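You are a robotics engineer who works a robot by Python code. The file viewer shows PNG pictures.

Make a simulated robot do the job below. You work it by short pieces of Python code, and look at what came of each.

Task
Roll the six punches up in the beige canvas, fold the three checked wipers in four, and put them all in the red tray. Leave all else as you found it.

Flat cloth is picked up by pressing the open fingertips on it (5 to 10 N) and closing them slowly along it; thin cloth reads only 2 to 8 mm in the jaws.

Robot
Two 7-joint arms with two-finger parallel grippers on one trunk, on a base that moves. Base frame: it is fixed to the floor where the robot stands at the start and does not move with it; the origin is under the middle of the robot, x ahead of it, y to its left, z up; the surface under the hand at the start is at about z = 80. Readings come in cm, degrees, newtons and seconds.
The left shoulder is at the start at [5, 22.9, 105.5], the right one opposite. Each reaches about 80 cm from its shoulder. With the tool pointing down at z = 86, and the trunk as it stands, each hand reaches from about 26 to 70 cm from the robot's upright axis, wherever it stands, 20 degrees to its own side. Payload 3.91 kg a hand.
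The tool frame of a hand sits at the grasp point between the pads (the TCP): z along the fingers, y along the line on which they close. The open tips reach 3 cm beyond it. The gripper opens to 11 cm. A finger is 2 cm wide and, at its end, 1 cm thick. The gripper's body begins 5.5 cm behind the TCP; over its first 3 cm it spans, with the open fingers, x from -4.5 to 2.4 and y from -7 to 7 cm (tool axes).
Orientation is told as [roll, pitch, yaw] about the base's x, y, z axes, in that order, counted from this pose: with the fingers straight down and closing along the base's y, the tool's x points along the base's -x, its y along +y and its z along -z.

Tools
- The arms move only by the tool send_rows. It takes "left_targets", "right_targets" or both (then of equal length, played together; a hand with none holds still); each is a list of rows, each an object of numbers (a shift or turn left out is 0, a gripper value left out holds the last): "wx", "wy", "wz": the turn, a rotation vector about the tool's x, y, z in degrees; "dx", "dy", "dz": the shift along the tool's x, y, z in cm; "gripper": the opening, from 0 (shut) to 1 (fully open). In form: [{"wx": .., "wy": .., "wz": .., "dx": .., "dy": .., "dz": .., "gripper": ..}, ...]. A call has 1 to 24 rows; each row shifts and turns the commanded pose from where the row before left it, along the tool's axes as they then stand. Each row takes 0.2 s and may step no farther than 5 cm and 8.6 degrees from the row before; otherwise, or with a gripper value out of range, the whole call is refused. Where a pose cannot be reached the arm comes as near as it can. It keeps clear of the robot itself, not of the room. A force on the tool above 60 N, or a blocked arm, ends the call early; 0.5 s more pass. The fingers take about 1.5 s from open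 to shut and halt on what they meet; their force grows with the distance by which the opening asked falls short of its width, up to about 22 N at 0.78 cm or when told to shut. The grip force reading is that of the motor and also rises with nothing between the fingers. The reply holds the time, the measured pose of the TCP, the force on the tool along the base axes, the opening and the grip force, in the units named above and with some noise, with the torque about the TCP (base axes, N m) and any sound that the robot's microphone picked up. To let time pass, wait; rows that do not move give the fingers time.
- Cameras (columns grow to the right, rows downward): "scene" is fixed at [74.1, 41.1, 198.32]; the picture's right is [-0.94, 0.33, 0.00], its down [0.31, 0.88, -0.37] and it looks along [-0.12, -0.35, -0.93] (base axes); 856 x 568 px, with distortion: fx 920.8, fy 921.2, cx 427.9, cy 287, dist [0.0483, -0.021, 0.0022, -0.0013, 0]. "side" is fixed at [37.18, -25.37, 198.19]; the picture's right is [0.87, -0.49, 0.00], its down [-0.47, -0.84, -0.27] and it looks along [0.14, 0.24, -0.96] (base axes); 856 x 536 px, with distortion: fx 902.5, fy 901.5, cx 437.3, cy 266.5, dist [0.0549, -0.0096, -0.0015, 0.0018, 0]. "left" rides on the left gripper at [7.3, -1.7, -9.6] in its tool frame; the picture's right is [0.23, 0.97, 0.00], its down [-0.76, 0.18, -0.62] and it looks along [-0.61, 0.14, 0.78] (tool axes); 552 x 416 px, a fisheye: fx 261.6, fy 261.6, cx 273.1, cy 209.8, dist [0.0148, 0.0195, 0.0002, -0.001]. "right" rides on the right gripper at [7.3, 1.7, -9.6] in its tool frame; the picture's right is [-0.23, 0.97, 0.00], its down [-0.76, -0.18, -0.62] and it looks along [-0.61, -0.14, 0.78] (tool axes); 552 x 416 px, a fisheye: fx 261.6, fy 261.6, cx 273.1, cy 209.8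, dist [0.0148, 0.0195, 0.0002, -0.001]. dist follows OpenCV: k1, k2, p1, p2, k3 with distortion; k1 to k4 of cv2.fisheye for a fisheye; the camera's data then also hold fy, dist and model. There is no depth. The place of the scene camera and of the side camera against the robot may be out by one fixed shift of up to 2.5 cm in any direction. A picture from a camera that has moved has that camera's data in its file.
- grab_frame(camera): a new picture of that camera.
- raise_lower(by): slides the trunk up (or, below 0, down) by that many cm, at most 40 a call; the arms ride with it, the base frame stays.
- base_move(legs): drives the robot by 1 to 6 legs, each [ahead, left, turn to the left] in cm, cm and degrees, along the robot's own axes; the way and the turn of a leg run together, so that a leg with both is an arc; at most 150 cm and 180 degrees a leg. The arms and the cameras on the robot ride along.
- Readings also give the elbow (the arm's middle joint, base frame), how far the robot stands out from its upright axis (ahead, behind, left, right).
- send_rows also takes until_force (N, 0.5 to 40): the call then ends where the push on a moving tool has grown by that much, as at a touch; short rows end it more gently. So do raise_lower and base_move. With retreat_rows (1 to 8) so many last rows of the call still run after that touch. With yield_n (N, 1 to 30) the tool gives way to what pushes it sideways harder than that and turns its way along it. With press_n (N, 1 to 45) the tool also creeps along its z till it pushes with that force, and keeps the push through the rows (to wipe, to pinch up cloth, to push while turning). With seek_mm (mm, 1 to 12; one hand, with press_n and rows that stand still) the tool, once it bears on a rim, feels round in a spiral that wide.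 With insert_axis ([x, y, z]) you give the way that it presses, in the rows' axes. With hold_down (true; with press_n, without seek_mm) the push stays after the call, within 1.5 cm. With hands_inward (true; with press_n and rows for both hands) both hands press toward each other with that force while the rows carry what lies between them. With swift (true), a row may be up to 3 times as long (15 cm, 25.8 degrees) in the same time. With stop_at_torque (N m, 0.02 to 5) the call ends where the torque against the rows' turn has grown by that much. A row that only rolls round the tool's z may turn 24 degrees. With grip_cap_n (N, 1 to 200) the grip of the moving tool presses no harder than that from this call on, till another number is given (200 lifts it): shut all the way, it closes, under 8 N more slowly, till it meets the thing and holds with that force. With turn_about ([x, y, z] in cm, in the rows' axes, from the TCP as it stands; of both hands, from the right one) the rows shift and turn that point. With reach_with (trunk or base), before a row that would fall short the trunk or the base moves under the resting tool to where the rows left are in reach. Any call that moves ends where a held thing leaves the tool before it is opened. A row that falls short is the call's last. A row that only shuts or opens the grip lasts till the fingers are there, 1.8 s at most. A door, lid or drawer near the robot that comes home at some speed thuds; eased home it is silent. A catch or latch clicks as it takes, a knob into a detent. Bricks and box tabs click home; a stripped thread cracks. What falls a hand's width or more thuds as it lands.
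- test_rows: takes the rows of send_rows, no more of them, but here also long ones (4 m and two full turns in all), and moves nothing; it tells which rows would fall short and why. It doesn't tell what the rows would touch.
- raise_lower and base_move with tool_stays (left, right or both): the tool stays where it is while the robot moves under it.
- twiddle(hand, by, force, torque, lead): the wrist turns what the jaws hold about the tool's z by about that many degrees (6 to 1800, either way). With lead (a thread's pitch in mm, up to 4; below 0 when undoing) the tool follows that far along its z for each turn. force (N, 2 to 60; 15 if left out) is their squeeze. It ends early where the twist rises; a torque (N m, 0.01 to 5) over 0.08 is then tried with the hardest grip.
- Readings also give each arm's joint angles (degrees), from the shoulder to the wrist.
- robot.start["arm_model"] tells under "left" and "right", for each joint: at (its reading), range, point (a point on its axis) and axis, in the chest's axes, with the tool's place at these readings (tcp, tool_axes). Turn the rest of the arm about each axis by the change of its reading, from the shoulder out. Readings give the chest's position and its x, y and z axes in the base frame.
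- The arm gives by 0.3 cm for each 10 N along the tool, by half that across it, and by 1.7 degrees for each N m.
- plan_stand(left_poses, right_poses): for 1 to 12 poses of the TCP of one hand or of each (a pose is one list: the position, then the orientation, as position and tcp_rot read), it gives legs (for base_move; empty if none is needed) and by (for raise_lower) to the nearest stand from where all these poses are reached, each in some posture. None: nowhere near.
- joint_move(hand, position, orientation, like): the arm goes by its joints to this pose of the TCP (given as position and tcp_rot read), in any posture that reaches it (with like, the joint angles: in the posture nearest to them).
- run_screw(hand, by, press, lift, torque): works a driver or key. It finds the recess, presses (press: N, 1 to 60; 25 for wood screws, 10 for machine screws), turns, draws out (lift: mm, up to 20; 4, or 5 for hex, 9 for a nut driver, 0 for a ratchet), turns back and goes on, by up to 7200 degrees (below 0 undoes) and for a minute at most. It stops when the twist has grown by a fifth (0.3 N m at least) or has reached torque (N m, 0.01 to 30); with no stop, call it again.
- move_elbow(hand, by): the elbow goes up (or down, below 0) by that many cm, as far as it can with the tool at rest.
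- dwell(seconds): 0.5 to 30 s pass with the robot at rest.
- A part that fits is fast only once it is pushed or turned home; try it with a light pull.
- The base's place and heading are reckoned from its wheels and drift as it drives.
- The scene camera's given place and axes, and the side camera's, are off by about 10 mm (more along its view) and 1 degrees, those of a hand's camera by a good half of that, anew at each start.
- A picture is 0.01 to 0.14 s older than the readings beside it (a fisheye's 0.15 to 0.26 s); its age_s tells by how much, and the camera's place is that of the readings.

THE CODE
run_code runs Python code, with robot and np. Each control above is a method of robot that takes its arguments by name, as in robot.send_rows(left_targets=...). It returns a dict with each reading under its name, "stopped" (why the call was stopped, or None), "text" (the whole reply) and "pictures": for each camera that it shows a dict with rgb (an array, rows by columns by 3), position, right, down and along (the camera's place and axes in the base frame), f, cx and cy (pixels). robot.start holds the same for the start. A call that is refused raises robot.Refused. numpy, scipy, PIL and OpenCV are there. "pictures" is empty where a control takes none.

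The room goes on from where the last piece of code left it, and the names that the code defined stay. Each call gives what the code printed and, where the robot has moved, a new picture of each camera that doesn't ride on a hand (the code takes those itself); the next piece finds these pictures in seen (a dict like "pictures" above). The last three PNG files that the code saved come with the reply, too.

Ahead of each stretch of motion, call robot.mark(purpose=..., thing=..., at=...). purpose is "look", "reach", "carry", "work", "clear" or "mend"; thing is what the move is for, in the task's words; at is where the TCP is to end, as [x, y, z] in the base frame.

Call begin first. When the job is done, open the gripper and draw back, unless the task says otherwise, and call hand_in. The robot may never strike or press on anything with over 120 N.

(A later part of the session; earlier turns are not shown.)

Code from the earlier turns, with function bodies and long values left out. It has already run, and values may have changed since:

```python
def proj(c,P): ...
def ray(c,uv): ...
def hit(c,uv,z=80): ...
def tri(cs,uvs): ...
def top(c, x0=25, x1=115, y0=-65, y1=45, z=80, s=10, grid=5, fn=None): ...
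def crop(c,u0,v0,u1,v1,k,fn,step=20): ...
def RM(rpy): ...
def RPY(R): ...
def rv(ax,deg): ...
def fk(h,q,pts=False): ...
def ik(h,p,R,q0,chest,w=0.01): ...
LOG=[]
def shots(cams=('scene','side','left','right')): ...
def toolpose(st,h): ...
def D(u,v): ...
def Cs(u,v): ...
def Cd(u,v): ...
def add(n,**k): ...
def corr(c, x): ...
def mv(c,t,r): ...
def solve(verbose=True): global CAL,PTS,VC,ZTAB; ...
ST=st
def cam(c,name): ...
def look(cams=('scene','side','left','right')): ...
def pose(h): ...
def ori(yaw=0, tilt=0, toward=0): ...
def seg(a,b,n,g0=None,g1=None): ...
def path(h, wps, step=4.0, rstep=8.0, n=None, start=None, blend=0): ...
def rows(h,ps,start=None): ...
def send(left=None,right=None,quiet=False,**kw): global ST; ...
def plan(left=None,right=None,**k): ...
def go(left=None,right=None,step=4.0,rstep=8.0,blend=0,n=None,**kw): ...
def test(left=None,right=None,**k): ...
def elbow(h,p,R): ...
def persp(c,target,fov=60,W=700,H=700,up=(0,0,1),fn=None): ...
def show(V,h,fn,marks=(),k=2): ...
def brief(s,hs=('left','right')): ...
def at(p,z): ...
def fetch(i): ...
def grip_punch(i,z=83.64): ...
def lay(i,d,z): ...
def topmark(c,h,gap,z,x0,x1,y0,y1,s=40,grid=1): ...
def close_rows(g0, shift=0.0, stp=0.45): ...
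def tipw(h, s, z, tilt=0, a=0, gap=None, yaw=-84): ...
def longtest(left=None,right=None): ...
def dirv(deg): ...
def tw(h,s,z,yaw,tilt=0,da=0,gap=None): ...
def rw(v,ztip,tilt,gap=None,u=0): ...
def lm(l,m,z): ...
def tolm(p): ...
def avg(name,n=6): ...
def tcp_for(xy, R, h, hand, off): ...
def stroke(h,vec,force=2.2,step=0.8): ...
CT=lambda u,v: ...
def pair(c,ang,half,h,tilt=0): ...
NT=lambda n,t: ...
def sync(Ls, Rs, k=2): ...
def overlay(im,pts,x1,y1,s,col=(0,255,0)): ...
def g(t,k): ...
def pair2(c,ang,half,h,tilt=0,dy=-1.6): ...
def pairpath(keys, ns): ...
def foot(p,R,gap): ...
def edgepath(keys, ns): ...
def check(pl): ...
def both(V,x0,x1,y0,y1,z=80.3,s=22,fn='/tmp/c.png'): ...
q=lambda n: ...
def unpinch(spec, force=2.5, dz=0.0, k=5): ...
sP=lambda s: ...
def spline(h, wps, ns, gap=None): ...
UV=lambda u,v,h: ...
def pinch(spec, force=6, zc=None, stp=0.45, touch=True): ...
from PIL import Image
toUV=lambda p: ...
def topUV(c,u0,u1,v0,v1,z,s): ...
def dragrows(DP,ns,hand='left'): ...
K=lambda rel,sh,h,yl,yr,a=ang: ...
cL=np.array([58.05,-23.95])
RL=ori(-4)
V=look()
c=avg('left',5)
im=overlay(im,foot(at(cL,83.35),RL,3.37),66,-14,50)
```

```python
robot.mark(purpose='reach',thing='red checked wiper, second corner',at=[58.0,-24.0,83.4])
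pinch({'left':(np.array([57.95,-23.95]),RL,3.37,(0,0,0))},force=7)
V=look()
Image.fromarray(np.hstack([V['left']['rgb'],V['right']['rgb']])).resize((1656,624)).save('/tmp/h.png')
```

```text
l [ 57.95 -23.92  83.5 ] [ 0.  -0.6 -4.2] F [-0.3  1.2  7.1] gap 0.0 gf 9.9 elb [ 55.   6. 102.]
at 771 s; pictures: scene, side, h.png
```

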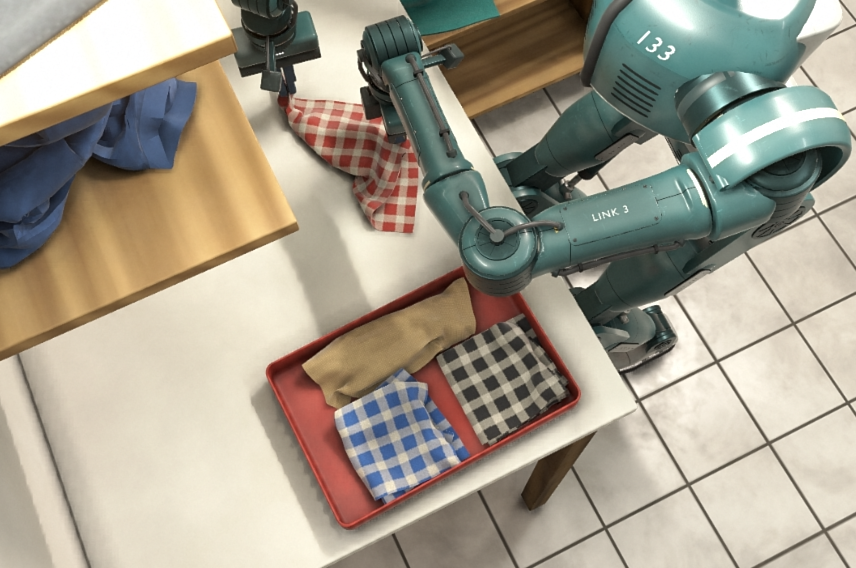

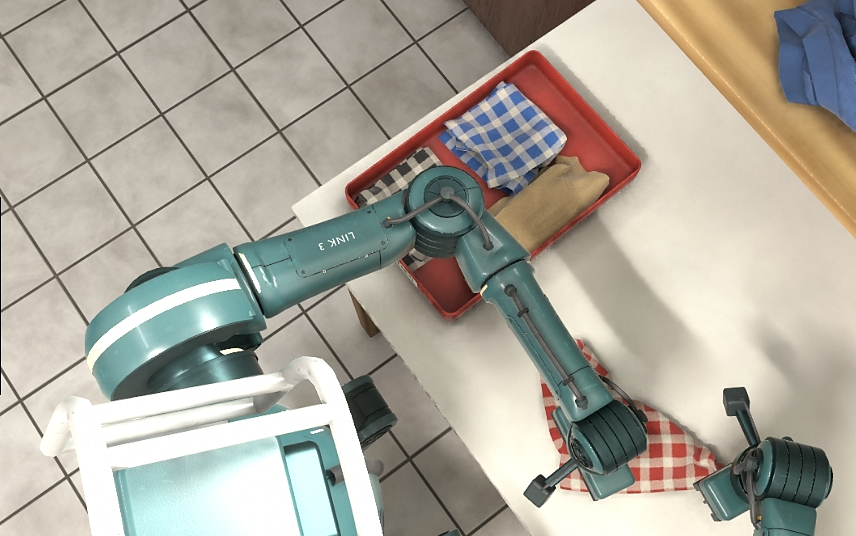

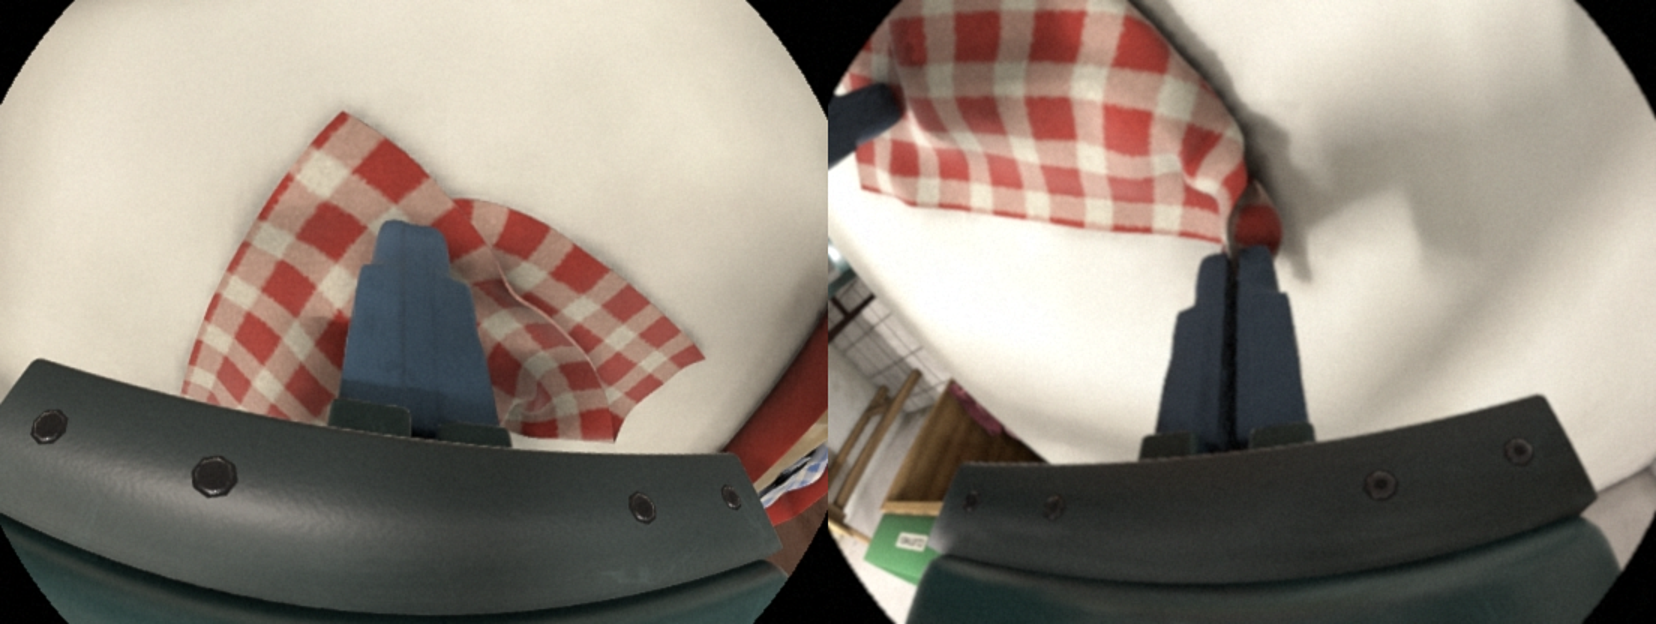

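```python
c=avg('left',5)
im=top(c,x0=50,x1=68,y0=-34,y1=-10,z=80.4,s=45,grid=2)
Image.fromarray(im).save('/tmp/c.png')
c2=avg('right',5)
im=top(c2,x0=50,x1=76,y0=-40,y1=-12,z=80.4,s=35,grid=2)
Image.fromarray(im).save('/tmp/d.png')
for l in LOG[-3:]: print(l[:260]);print()
```

```text
clock: 762.7
left_position: [57.88, -23.92, 83.66]
left_tcp_rot: [-0.2, -0.4, -4.1]
left_force: [-0.5, -0.3, 0.9]
left_torque: [0.04, -0.04, 0.0]
left_finger_gap: 3.37
left_gripper_force: 0.1
left_joint angles: [83.8, -0.4, -88.5, 87.9, 83.4, -91.0, 84.0]
left

clock: 763.5
left_position: [57.88, -23.98, 83.52]
left_tcp_rot: [-0.1, -0.5, -4.1]
left_force: [-0.7, -0.3, 7.3]
left_mean force: [-0.23, -0.56, 3.59]
left_torque: [0.21, -0.03, 0.01]
left_finger_gap: 3.37
left_gripper_force: 0.1
left_joint angles: [83.7, -0.

clock: 771.0
left_position: [57.95, -23.92, 83.5]
left_tcp_rot: [0.0, -0.6, -4.2]
left_force: [-0.3, 1.2, 7.1]
left_mean force: [-0.18, 1.15, 6.9]
left_torque: [0.14, -0.06, 0.02]
left_finger_gap: 0.0
left_gripper_force: 9.9
left_joint angles: [83.7, -0.5, -88
at 771 s; pictures: c.png, d.png
```

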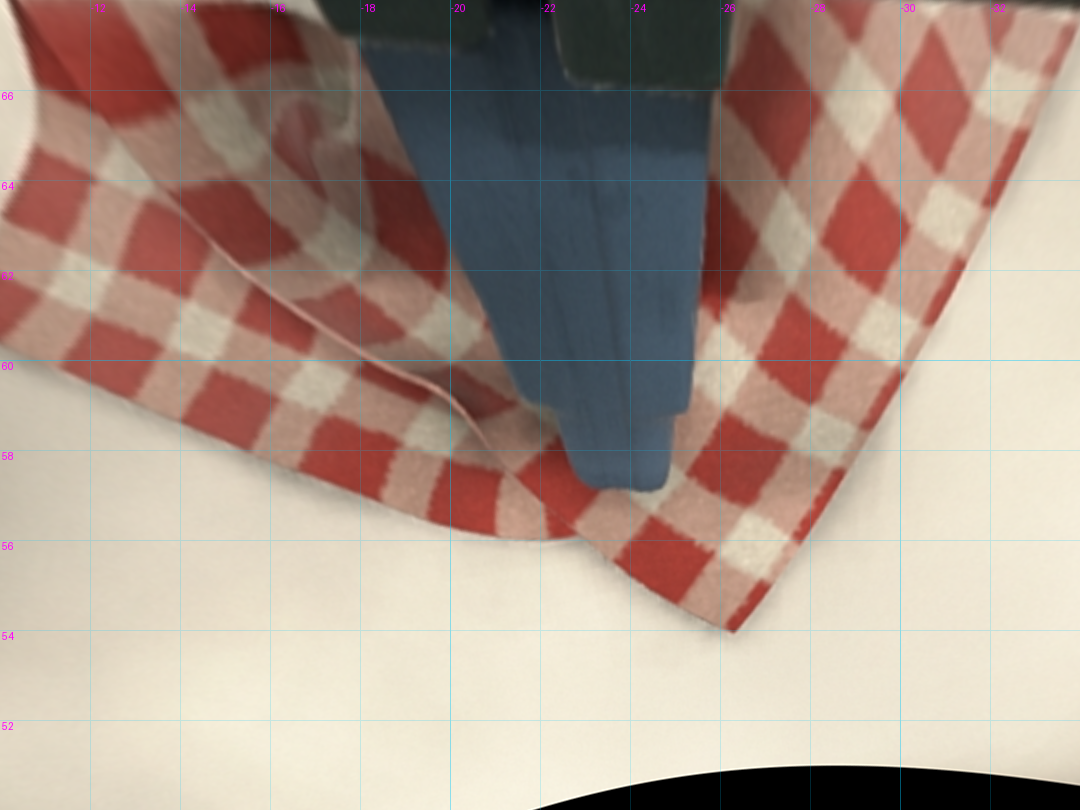

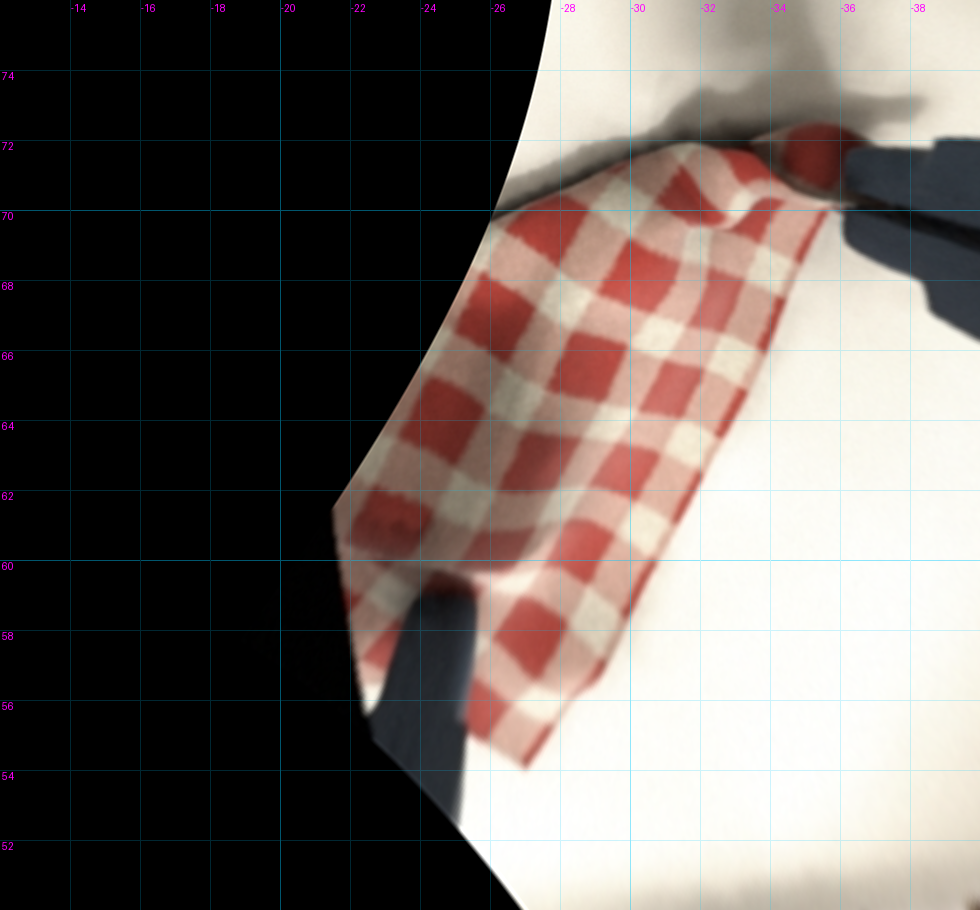

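```python
tip=np.array([54.0,-26.35]);ea=dirv(-33)[:2];ei=dirv(57)[:2]
A=tip+1.0*ea+1.9*ei
cL=A+2.1*dirv(-47)[:2];RL=ori(43)
print(cL)
robot.mark(purpose='mend',thing='red checked wiper, second corner',at=[*cL,84.8])
p,R=pose('left')
r=spline('left',[(at(p[:2]+[0,-0.1],85.0),ori(0)),(at((p[:2]+cL)/2,85.6),ori(22)),(at(cL,84.8),RL)],[2,3,4])
for i,x in enumerate(r):
    x.pop('gripper',None)
    if i>=2: x['gripper']=3.2/11
if check({'left':r}): send(left=r+[{}])
c=avg('left',5)
im=top(c,x0=50,x1=66,y0=-34,y1=-16,z=80.4,s=50,grid=2)
im=overlay(im,foot(at(cL,83.35),RL,3.2),66,-16,50)
Image.fromarray(im).save('/tmp/c.png')
V=look()
Image.fromarray(np.hstack([V['left']['rgb'],V['right']['rgb']])).resize((1656,624)).save('/tmp/h.png')
```

```text
[ 57.31 -26.84]
every row is in reach
  l [ 57.28 -26.81  84.44] [ 0.3  0.2 42.8] F [-0.3 -0.3  0.2] gap 3.18 gf 0.1 elb [ 54.   3. 102.]
at 773 s; pictures: scene, side, c.png, h.png
```

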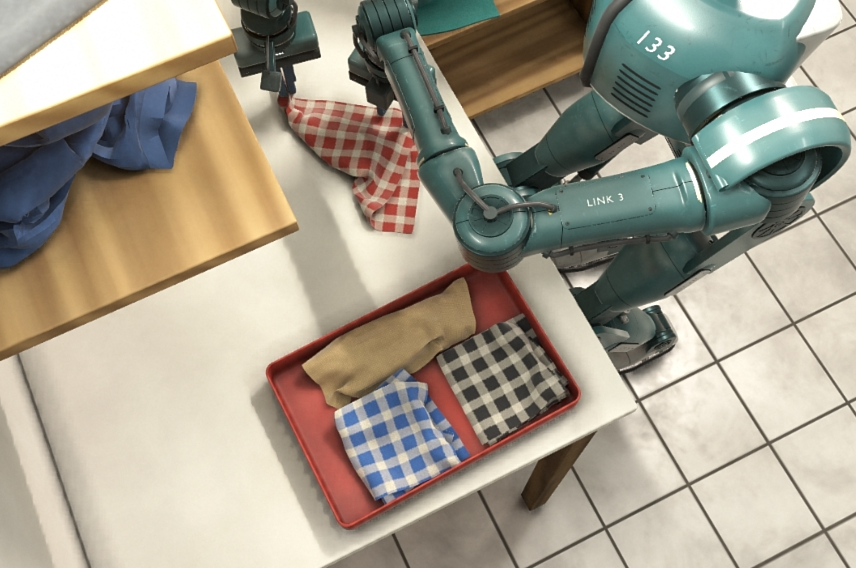

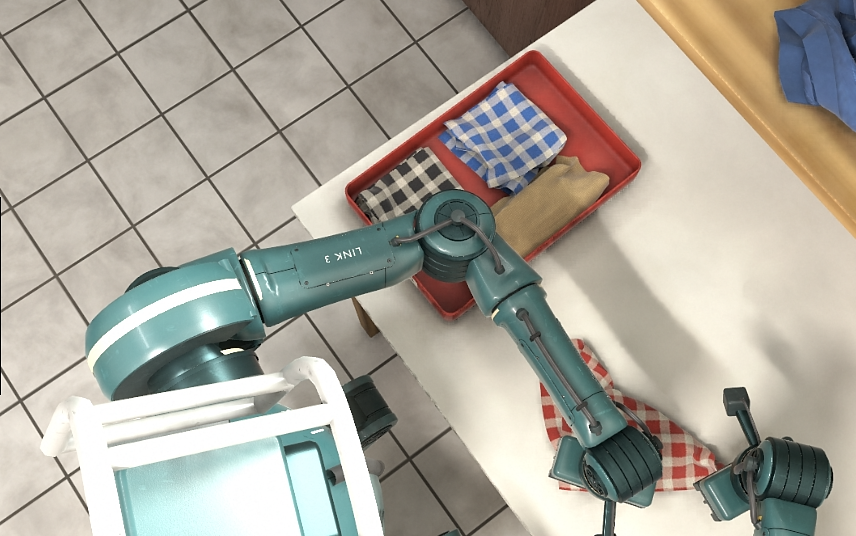

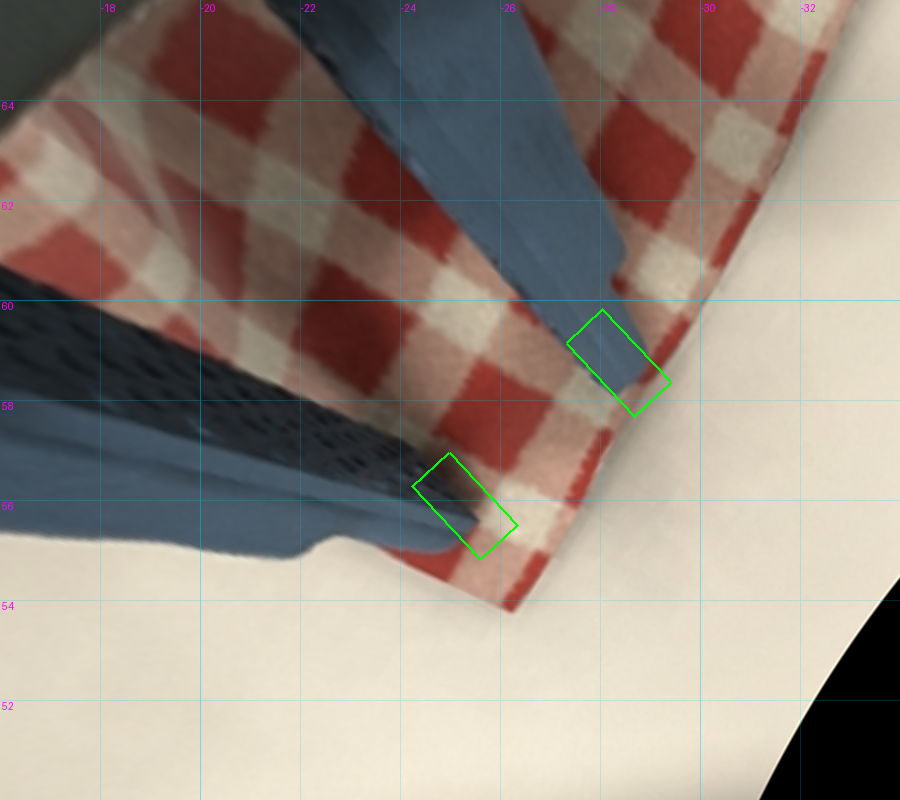

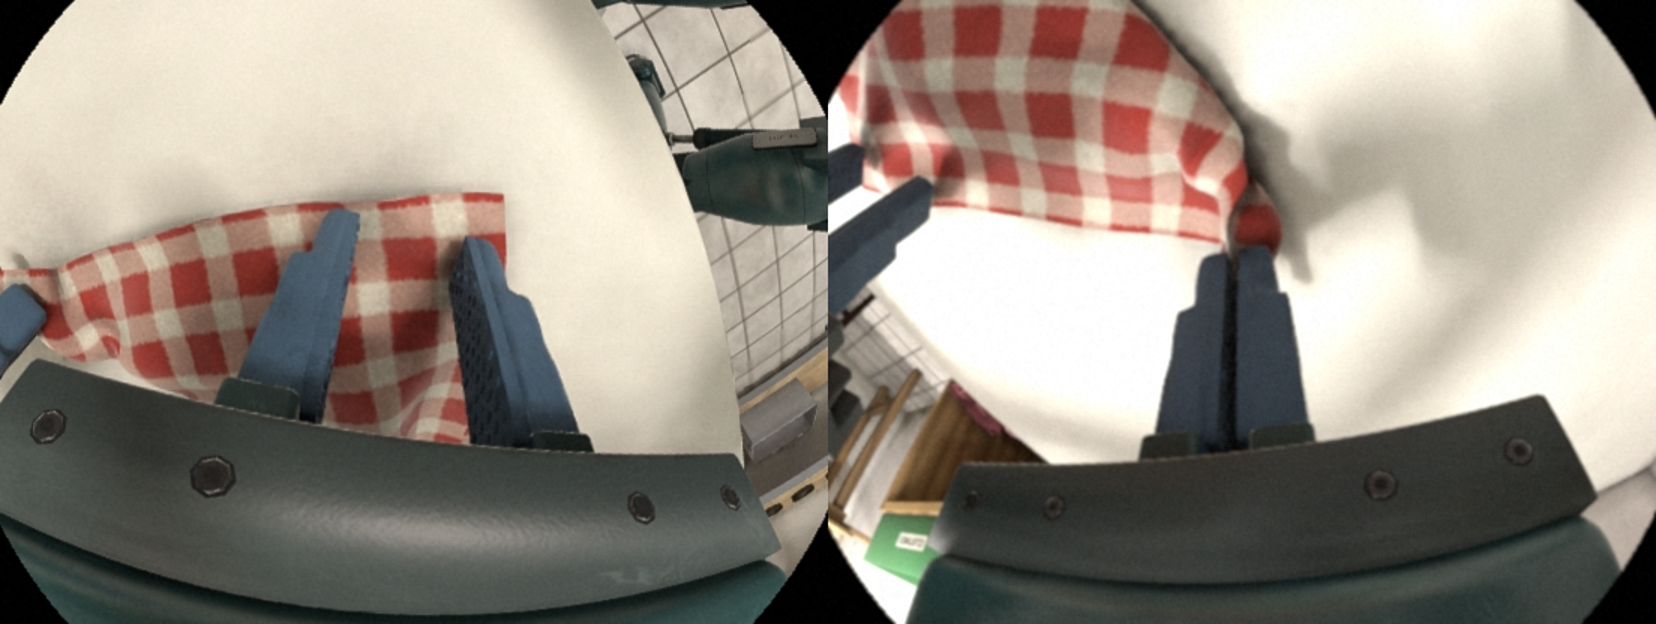

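```python
t0=np.array(ST['left_torque']);f0=np.array(ST['left_force'])
cL=cL+0.15*dirv(43)[:2]
robot.mark(purpose='reach',thing='red checked wiper, second corner',at=[*cL,83.35])
go(left=[(at(cL,83.6),RL)],step=0.7,until_force=5,quiet=True)
t1=np.array(ST['left_torque']);f1=np.array(ST['left_force']);print(t0,f0,t1,f1,ST['left_position'])
send(left=[{}]*3,press_n=7)
R=pose('left')[1]
tq=np.array(ST['left_torque'])-t0;F=np.array(ST['left_force'])-f0
tq2=tq-np.cross(R[:,2]*0.03,F)
print('tool torque',R.T@tq2,'F',F,'offset along tool y (cm)',-(R.T@tq2)[0]/F[2]*100)
```

```text
[ 0.04 -0.02  0.  ] [-0.3 -0.3  0.2] [ 0.06 -0.03  0.01] [-0.4 -0.5  0.1] [57.44, -26.71, 83.59]
  l [ 57.45 -26.75  83.29] [-0.2 -0.1 43.2] F [-0.7  0.3  9. ] gap 3.18 gf 0.0 elb [ 54.   3. 101.]
tool torque [-0.17 -0.03  0.01] F [-0.4  0.6  8.8] offset along tool y (cm) 1.9488983481613171
at 775 s; pictures: scene, side
```

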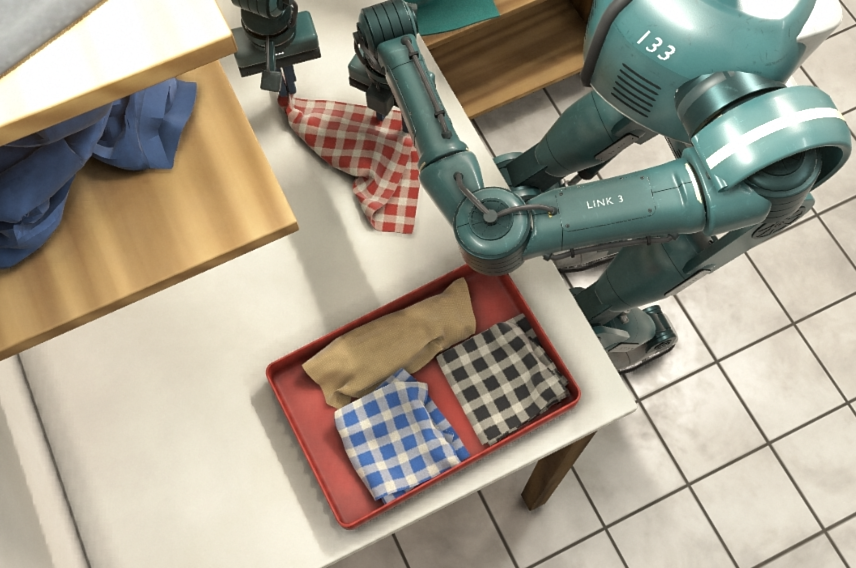

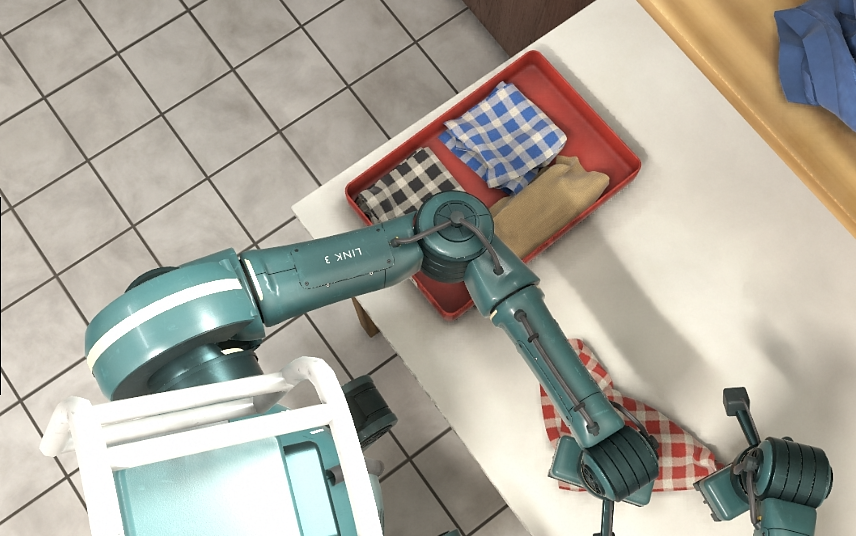

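```python
def bal(h='left'):
    R=pose(h)[1]
    tq=np.array(ST[h+'_torque'])-t0;F=np.array(ST[h+'_force'])-f0
    tq2=tq-np.cross(R[:,2]*0.03,F)
    o=-(R.T@tq2)[0]/F[2]*100
    print('F',F,'offset along tool y (cm)',round(o,2),ST[h+'_tcp_rot'],ST[h+'_position']);return o
send(left=[{'wx':-0.7},{},{}],press_n=7,quiet=True);o=bal()
```

```text
F [-0.6  1.2  6.3] offset along tool y (cm) -1.62 [0.5, 0.0, 43.2] [57.47, -26.78, 83.29]
at 776 s; pictures: scene, side
```

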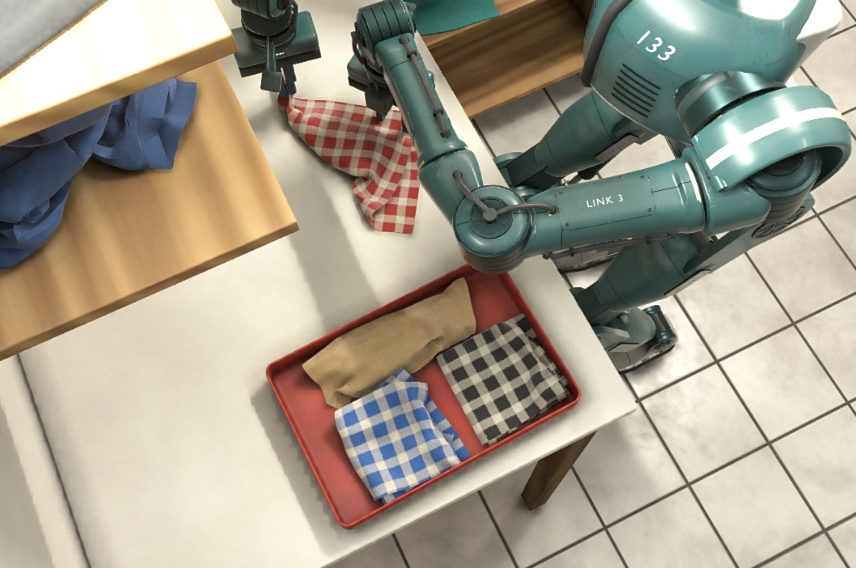

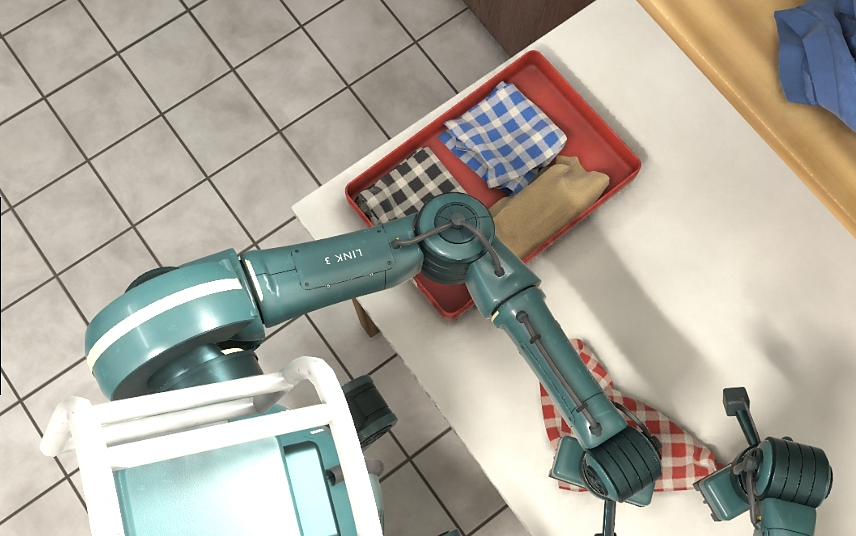

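```python
send(left=[{'wx':0.33},{}],press_n=7,quiet=True);o=bal()
sh=1.0*dirv(-47)
pinch({'left':(cL,RL,3.2,sh)},force=7,touch=False)
V=look()
Image.fromarray(np.hstack([V['left']['rgb'],V['right']['rgb']])).resize((1656,624)).save('/tmp/h.png')
```

```text
F [-0.7  1.2  6.6] offset along tool y (cm) -1.24 [0.3, -0.1, 43.2] [57.47, -26.78, 83.29]
  l [ 58.05 -27.41  83.3 ] [ 0.1 -0.1 43.3] F [-1.6  1.4  7.1] gap 0.81 gf 11.6 elb [ 54.   2. 102.]
at 779 s; pictures: scene, side, h.png
```

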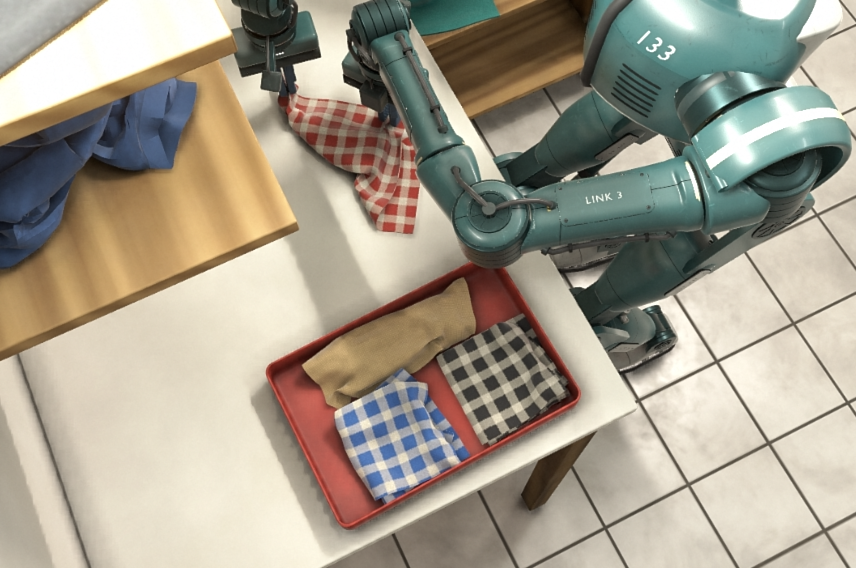

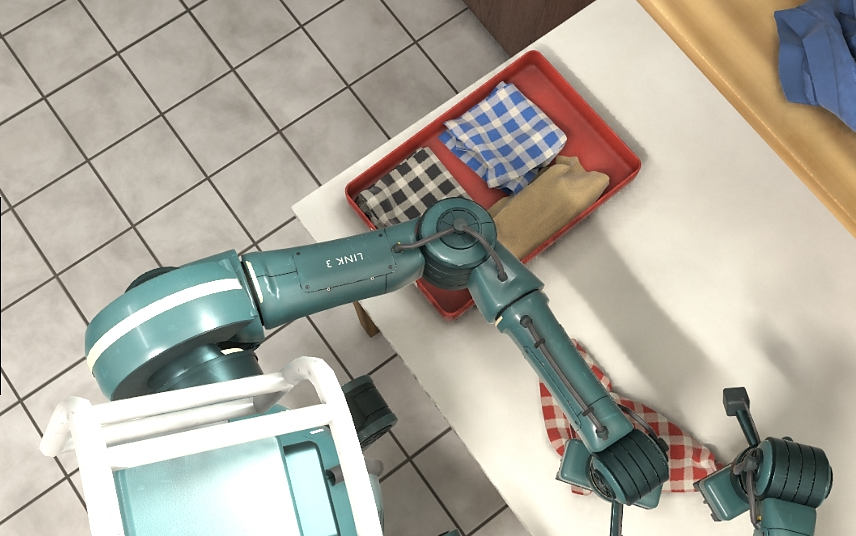

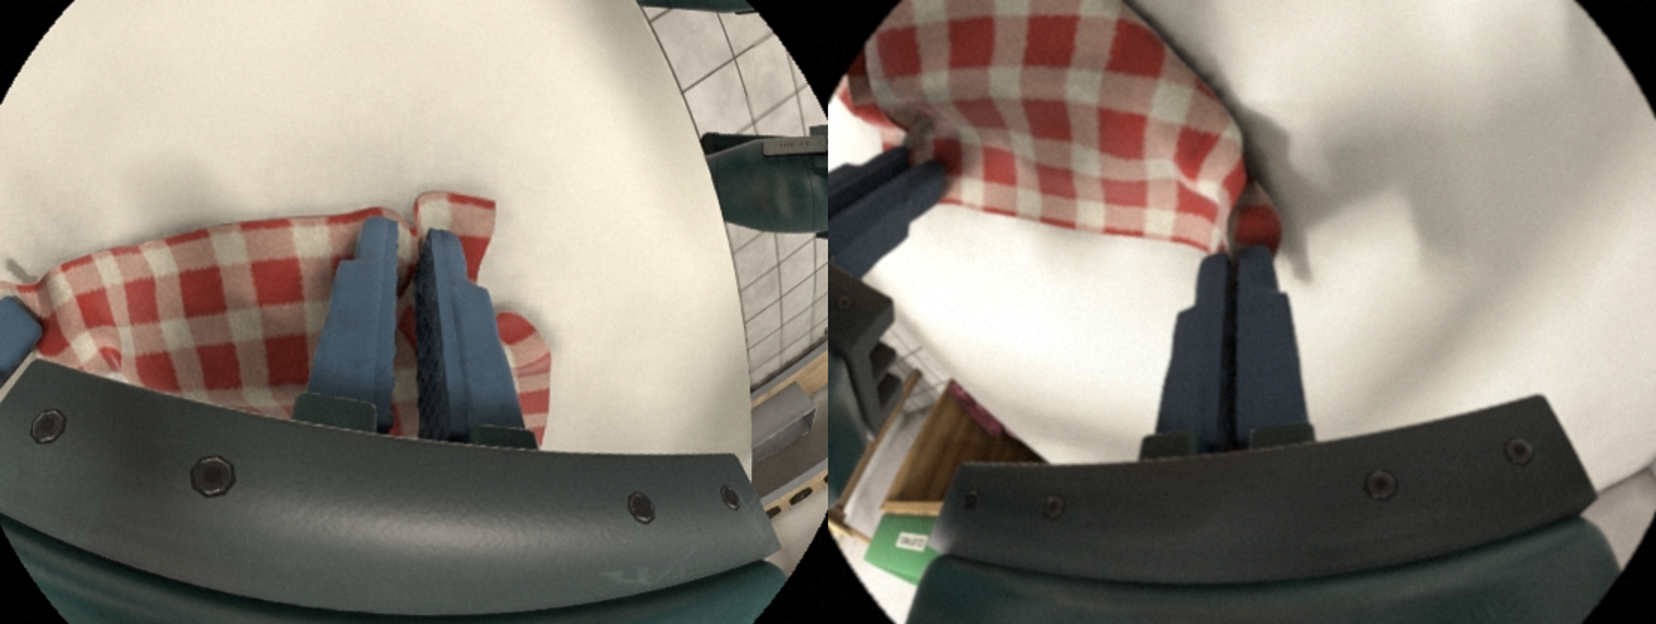

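```python
send(left=[{'gripper':0.0},{},{},{},{}],press_n=6)
c=avg('left',5)
crop(c,200,90,390,300,5,'/tmp/c.png')
```

```text
l [ 58.06 -27.4   83.32] [ 0.1 -0.1 43.4] F [-1.   0.6  5.2] gap 0.81 gf 10.9 elb [ 54.   2. 102.]
at 780 s; pictures: scene, side, c.png
```

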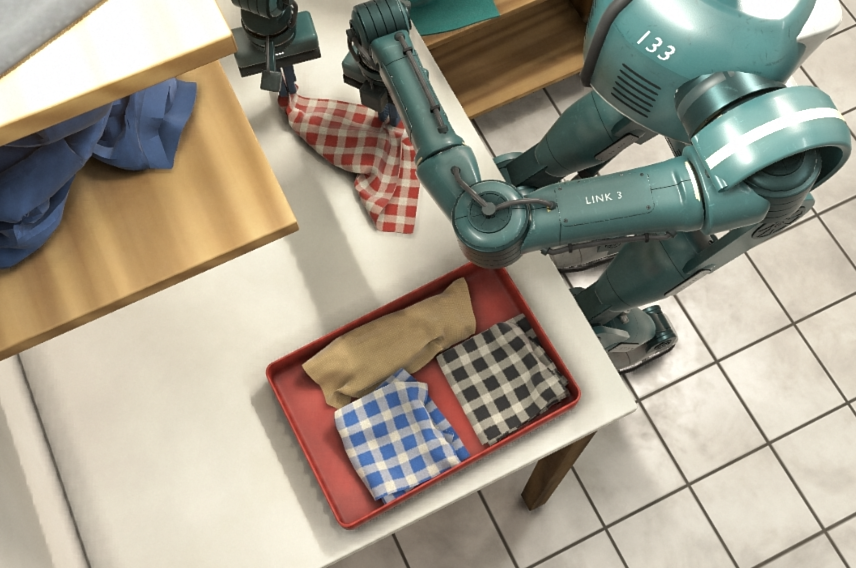

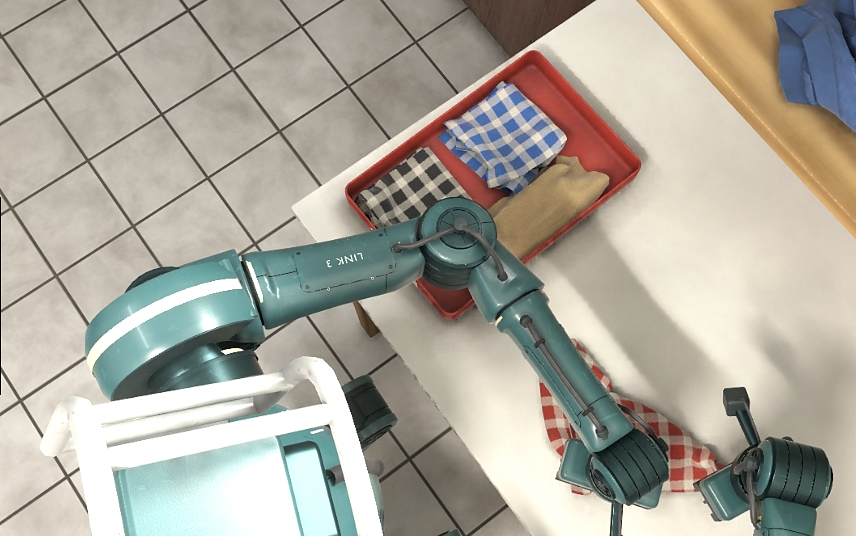

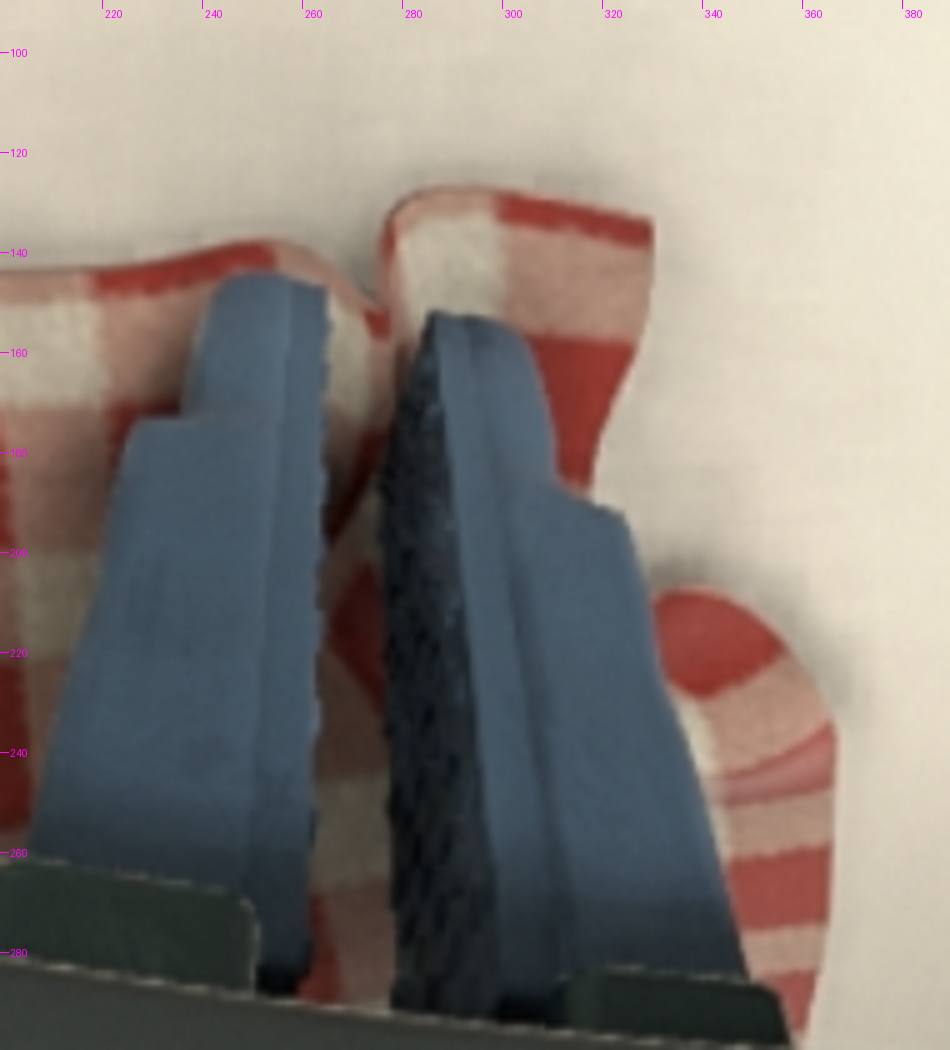

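```python
send(left=[{'gripper':0.1},{},{'gripper':0.0},{},{},{}],press_n=7)
c=avg('left',5)
crop(c,200,90,390,300,5,'/tmp/c.png')
```

```text
l [ 58.12 -27.47  83.32] [ 0.  -0.1 43.1] F [-0.3 -0.3  7. ] gap 0.74 gf 15.5 elb [ 54.   2. 102.]
at 782 s; pictures: scene, side, c.png
```

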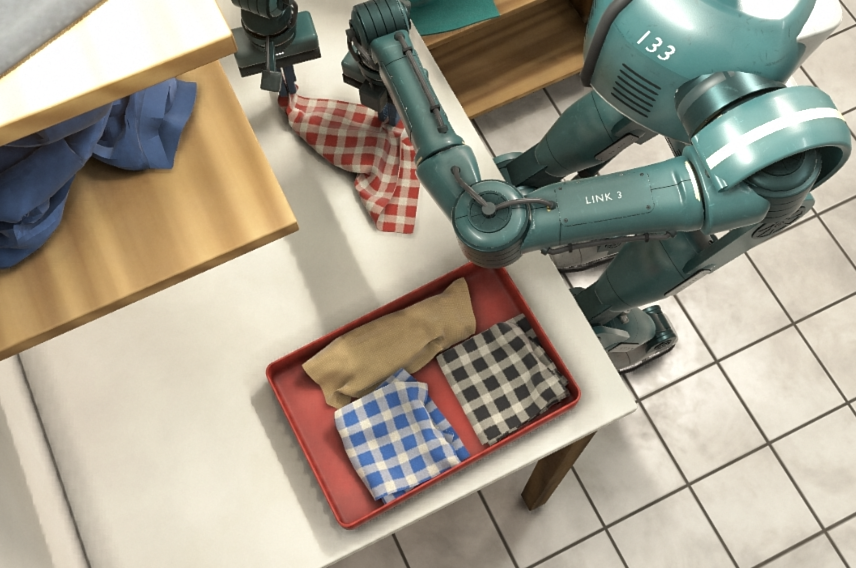

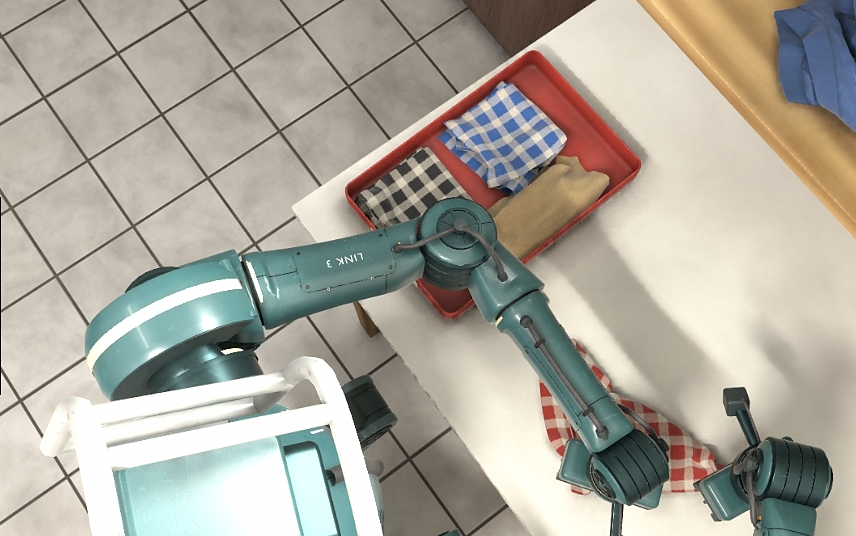

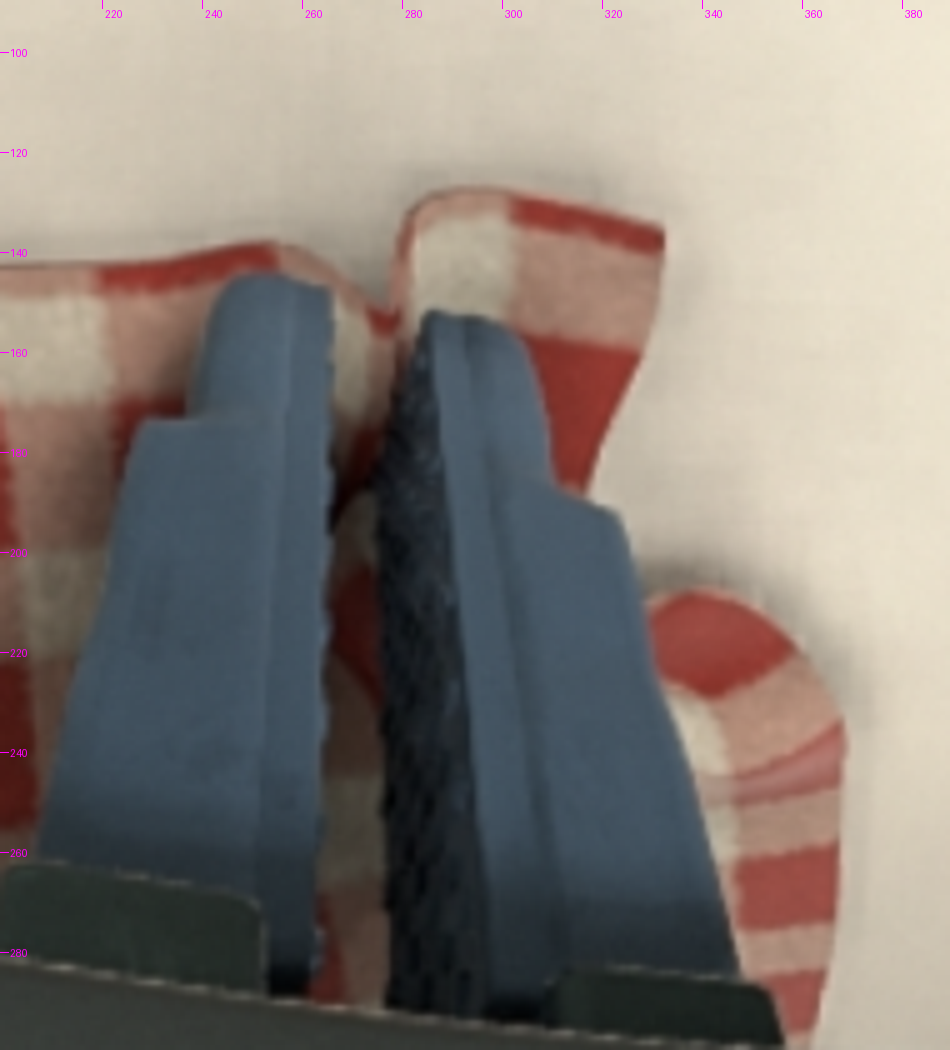

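```python
pl,Ls,Rs=edgepath([(62.8,-28.5,137,8.0,7,26,-91)],[6])
robot.mark(purpose='work',thing='red checked wiper',at=[float(x) for x in Ls[-1][0]])
if check(pl): send(**pl)
V=look()
Image.fromarray(np.hstack([V['left']['rgb'],V['right']['rgb']])).resize((1656,624)).save('/tmp/h.png')
```

```text
every row is in reach
  l [ 56.93 -23.03  90.01] [ 0.3  0.2 26.3] F [ 0.2 -0.2  0.1] gap 0.26 gf 4.9 elb [ 55.   7. 104.]
  r [ 68.66 -33.96  89.83] [  0.1   0.2 -91.2] F [-0.3 -0.3  0.2] gap 0.22 gf 22.0 elb [ 49. -56. 108.]
at 783 s; pictures: scene, side, h.png
```

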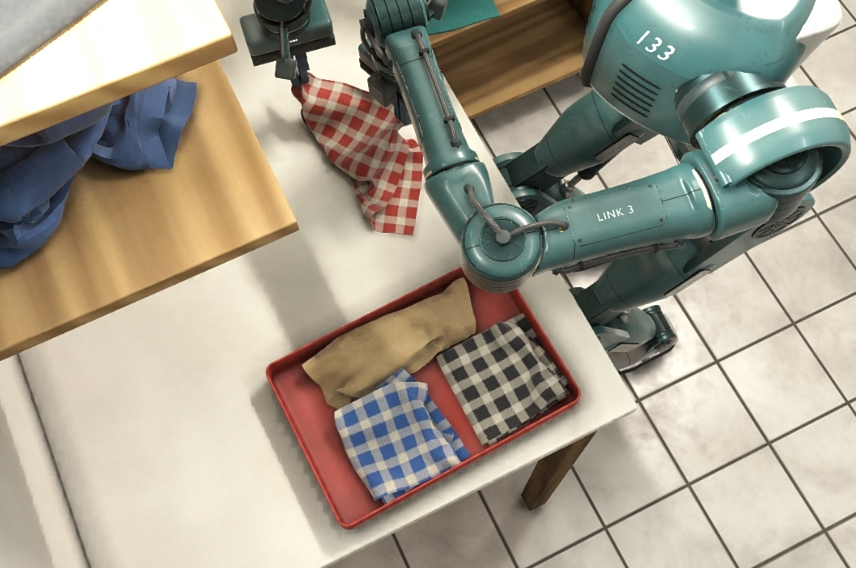

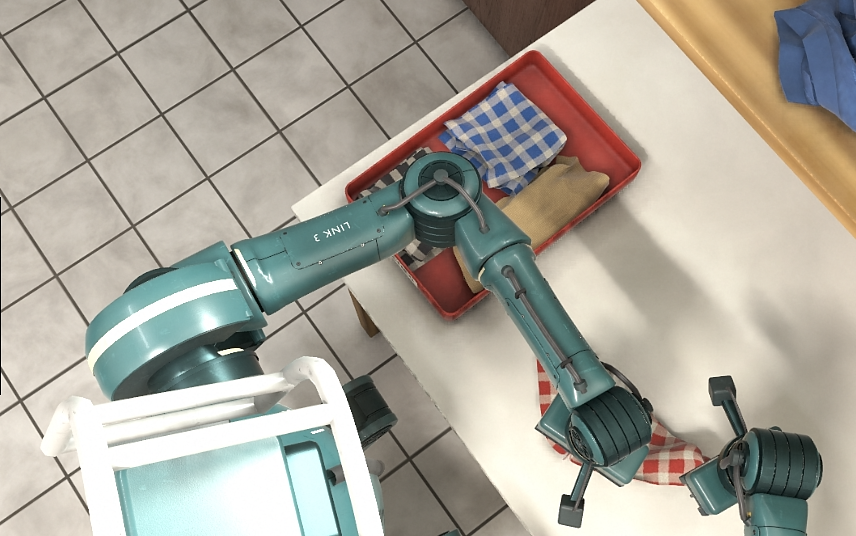

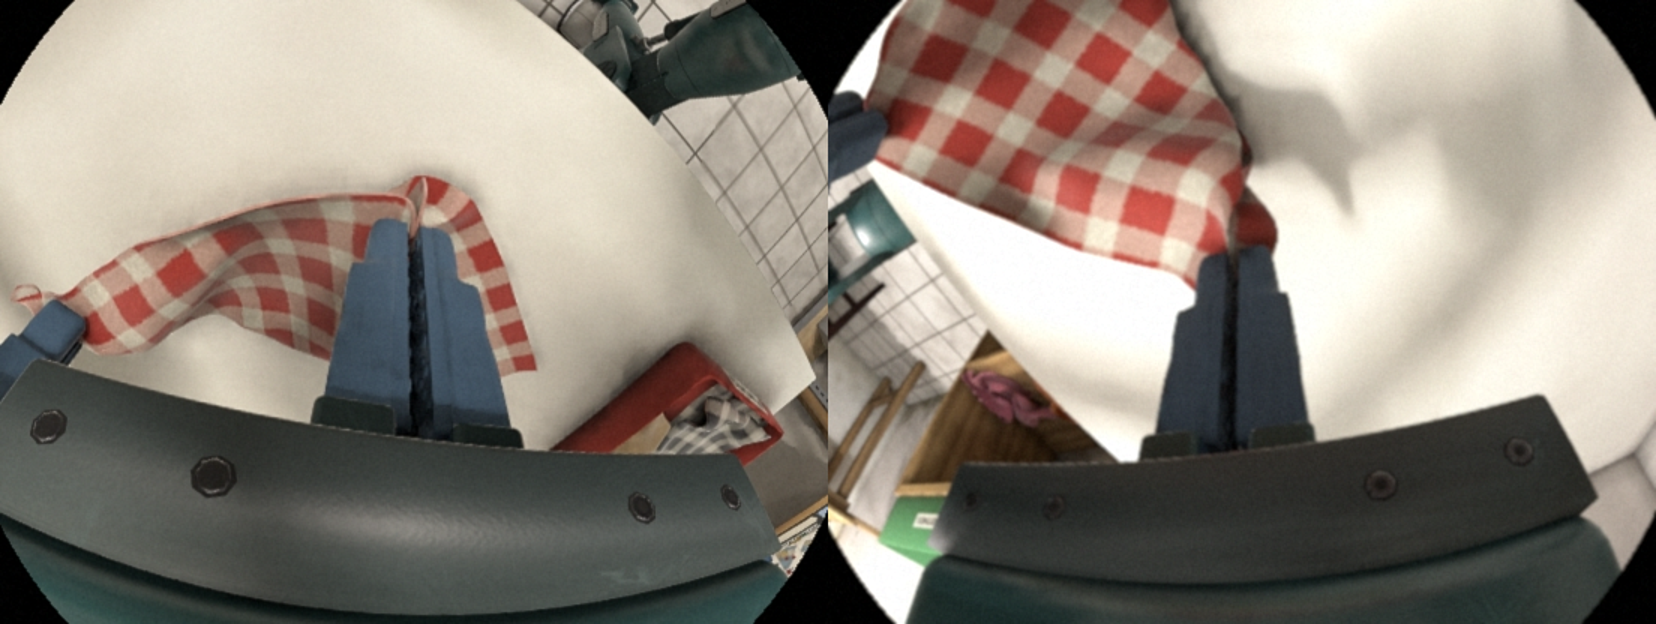

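```python
pl,Ls,Rs=edgepath([(58.3,-22,110,8.6,16.5,-25,-87),(55,-18.4,90,8.8,24.6,-70,-85)],[8,8])
pl['left'][0]['gripper']=0.0
robot.mark(purpose='work',thing='red checked wiper',at=[float(x) for x in Ls[-1][0]])
if check(pl): send(**pl)
V=look()
Image.fromarray(np.hstack([V['left']['rgb'],V['right']['rgb']])).resize((1656,624)).save('/tmp/h.png')
```

```text
every row is in reach
  l [ 55.11  -9.68 107.82] [ -0.1  -0.1 -70.3] F [-0.2 -1.   0. ] gap 0.26 gf 4.8 elb [ 50.  19. 119.]
  r [ 54.95 -27.15 107.54] [  0.1   0.  -84.8] F [-0.2  0.7 -0.1] gap 0.22 gf 21.9 elb [ 47. -55. 118.]
at 789 s; pictures: scene, side, h.png
```

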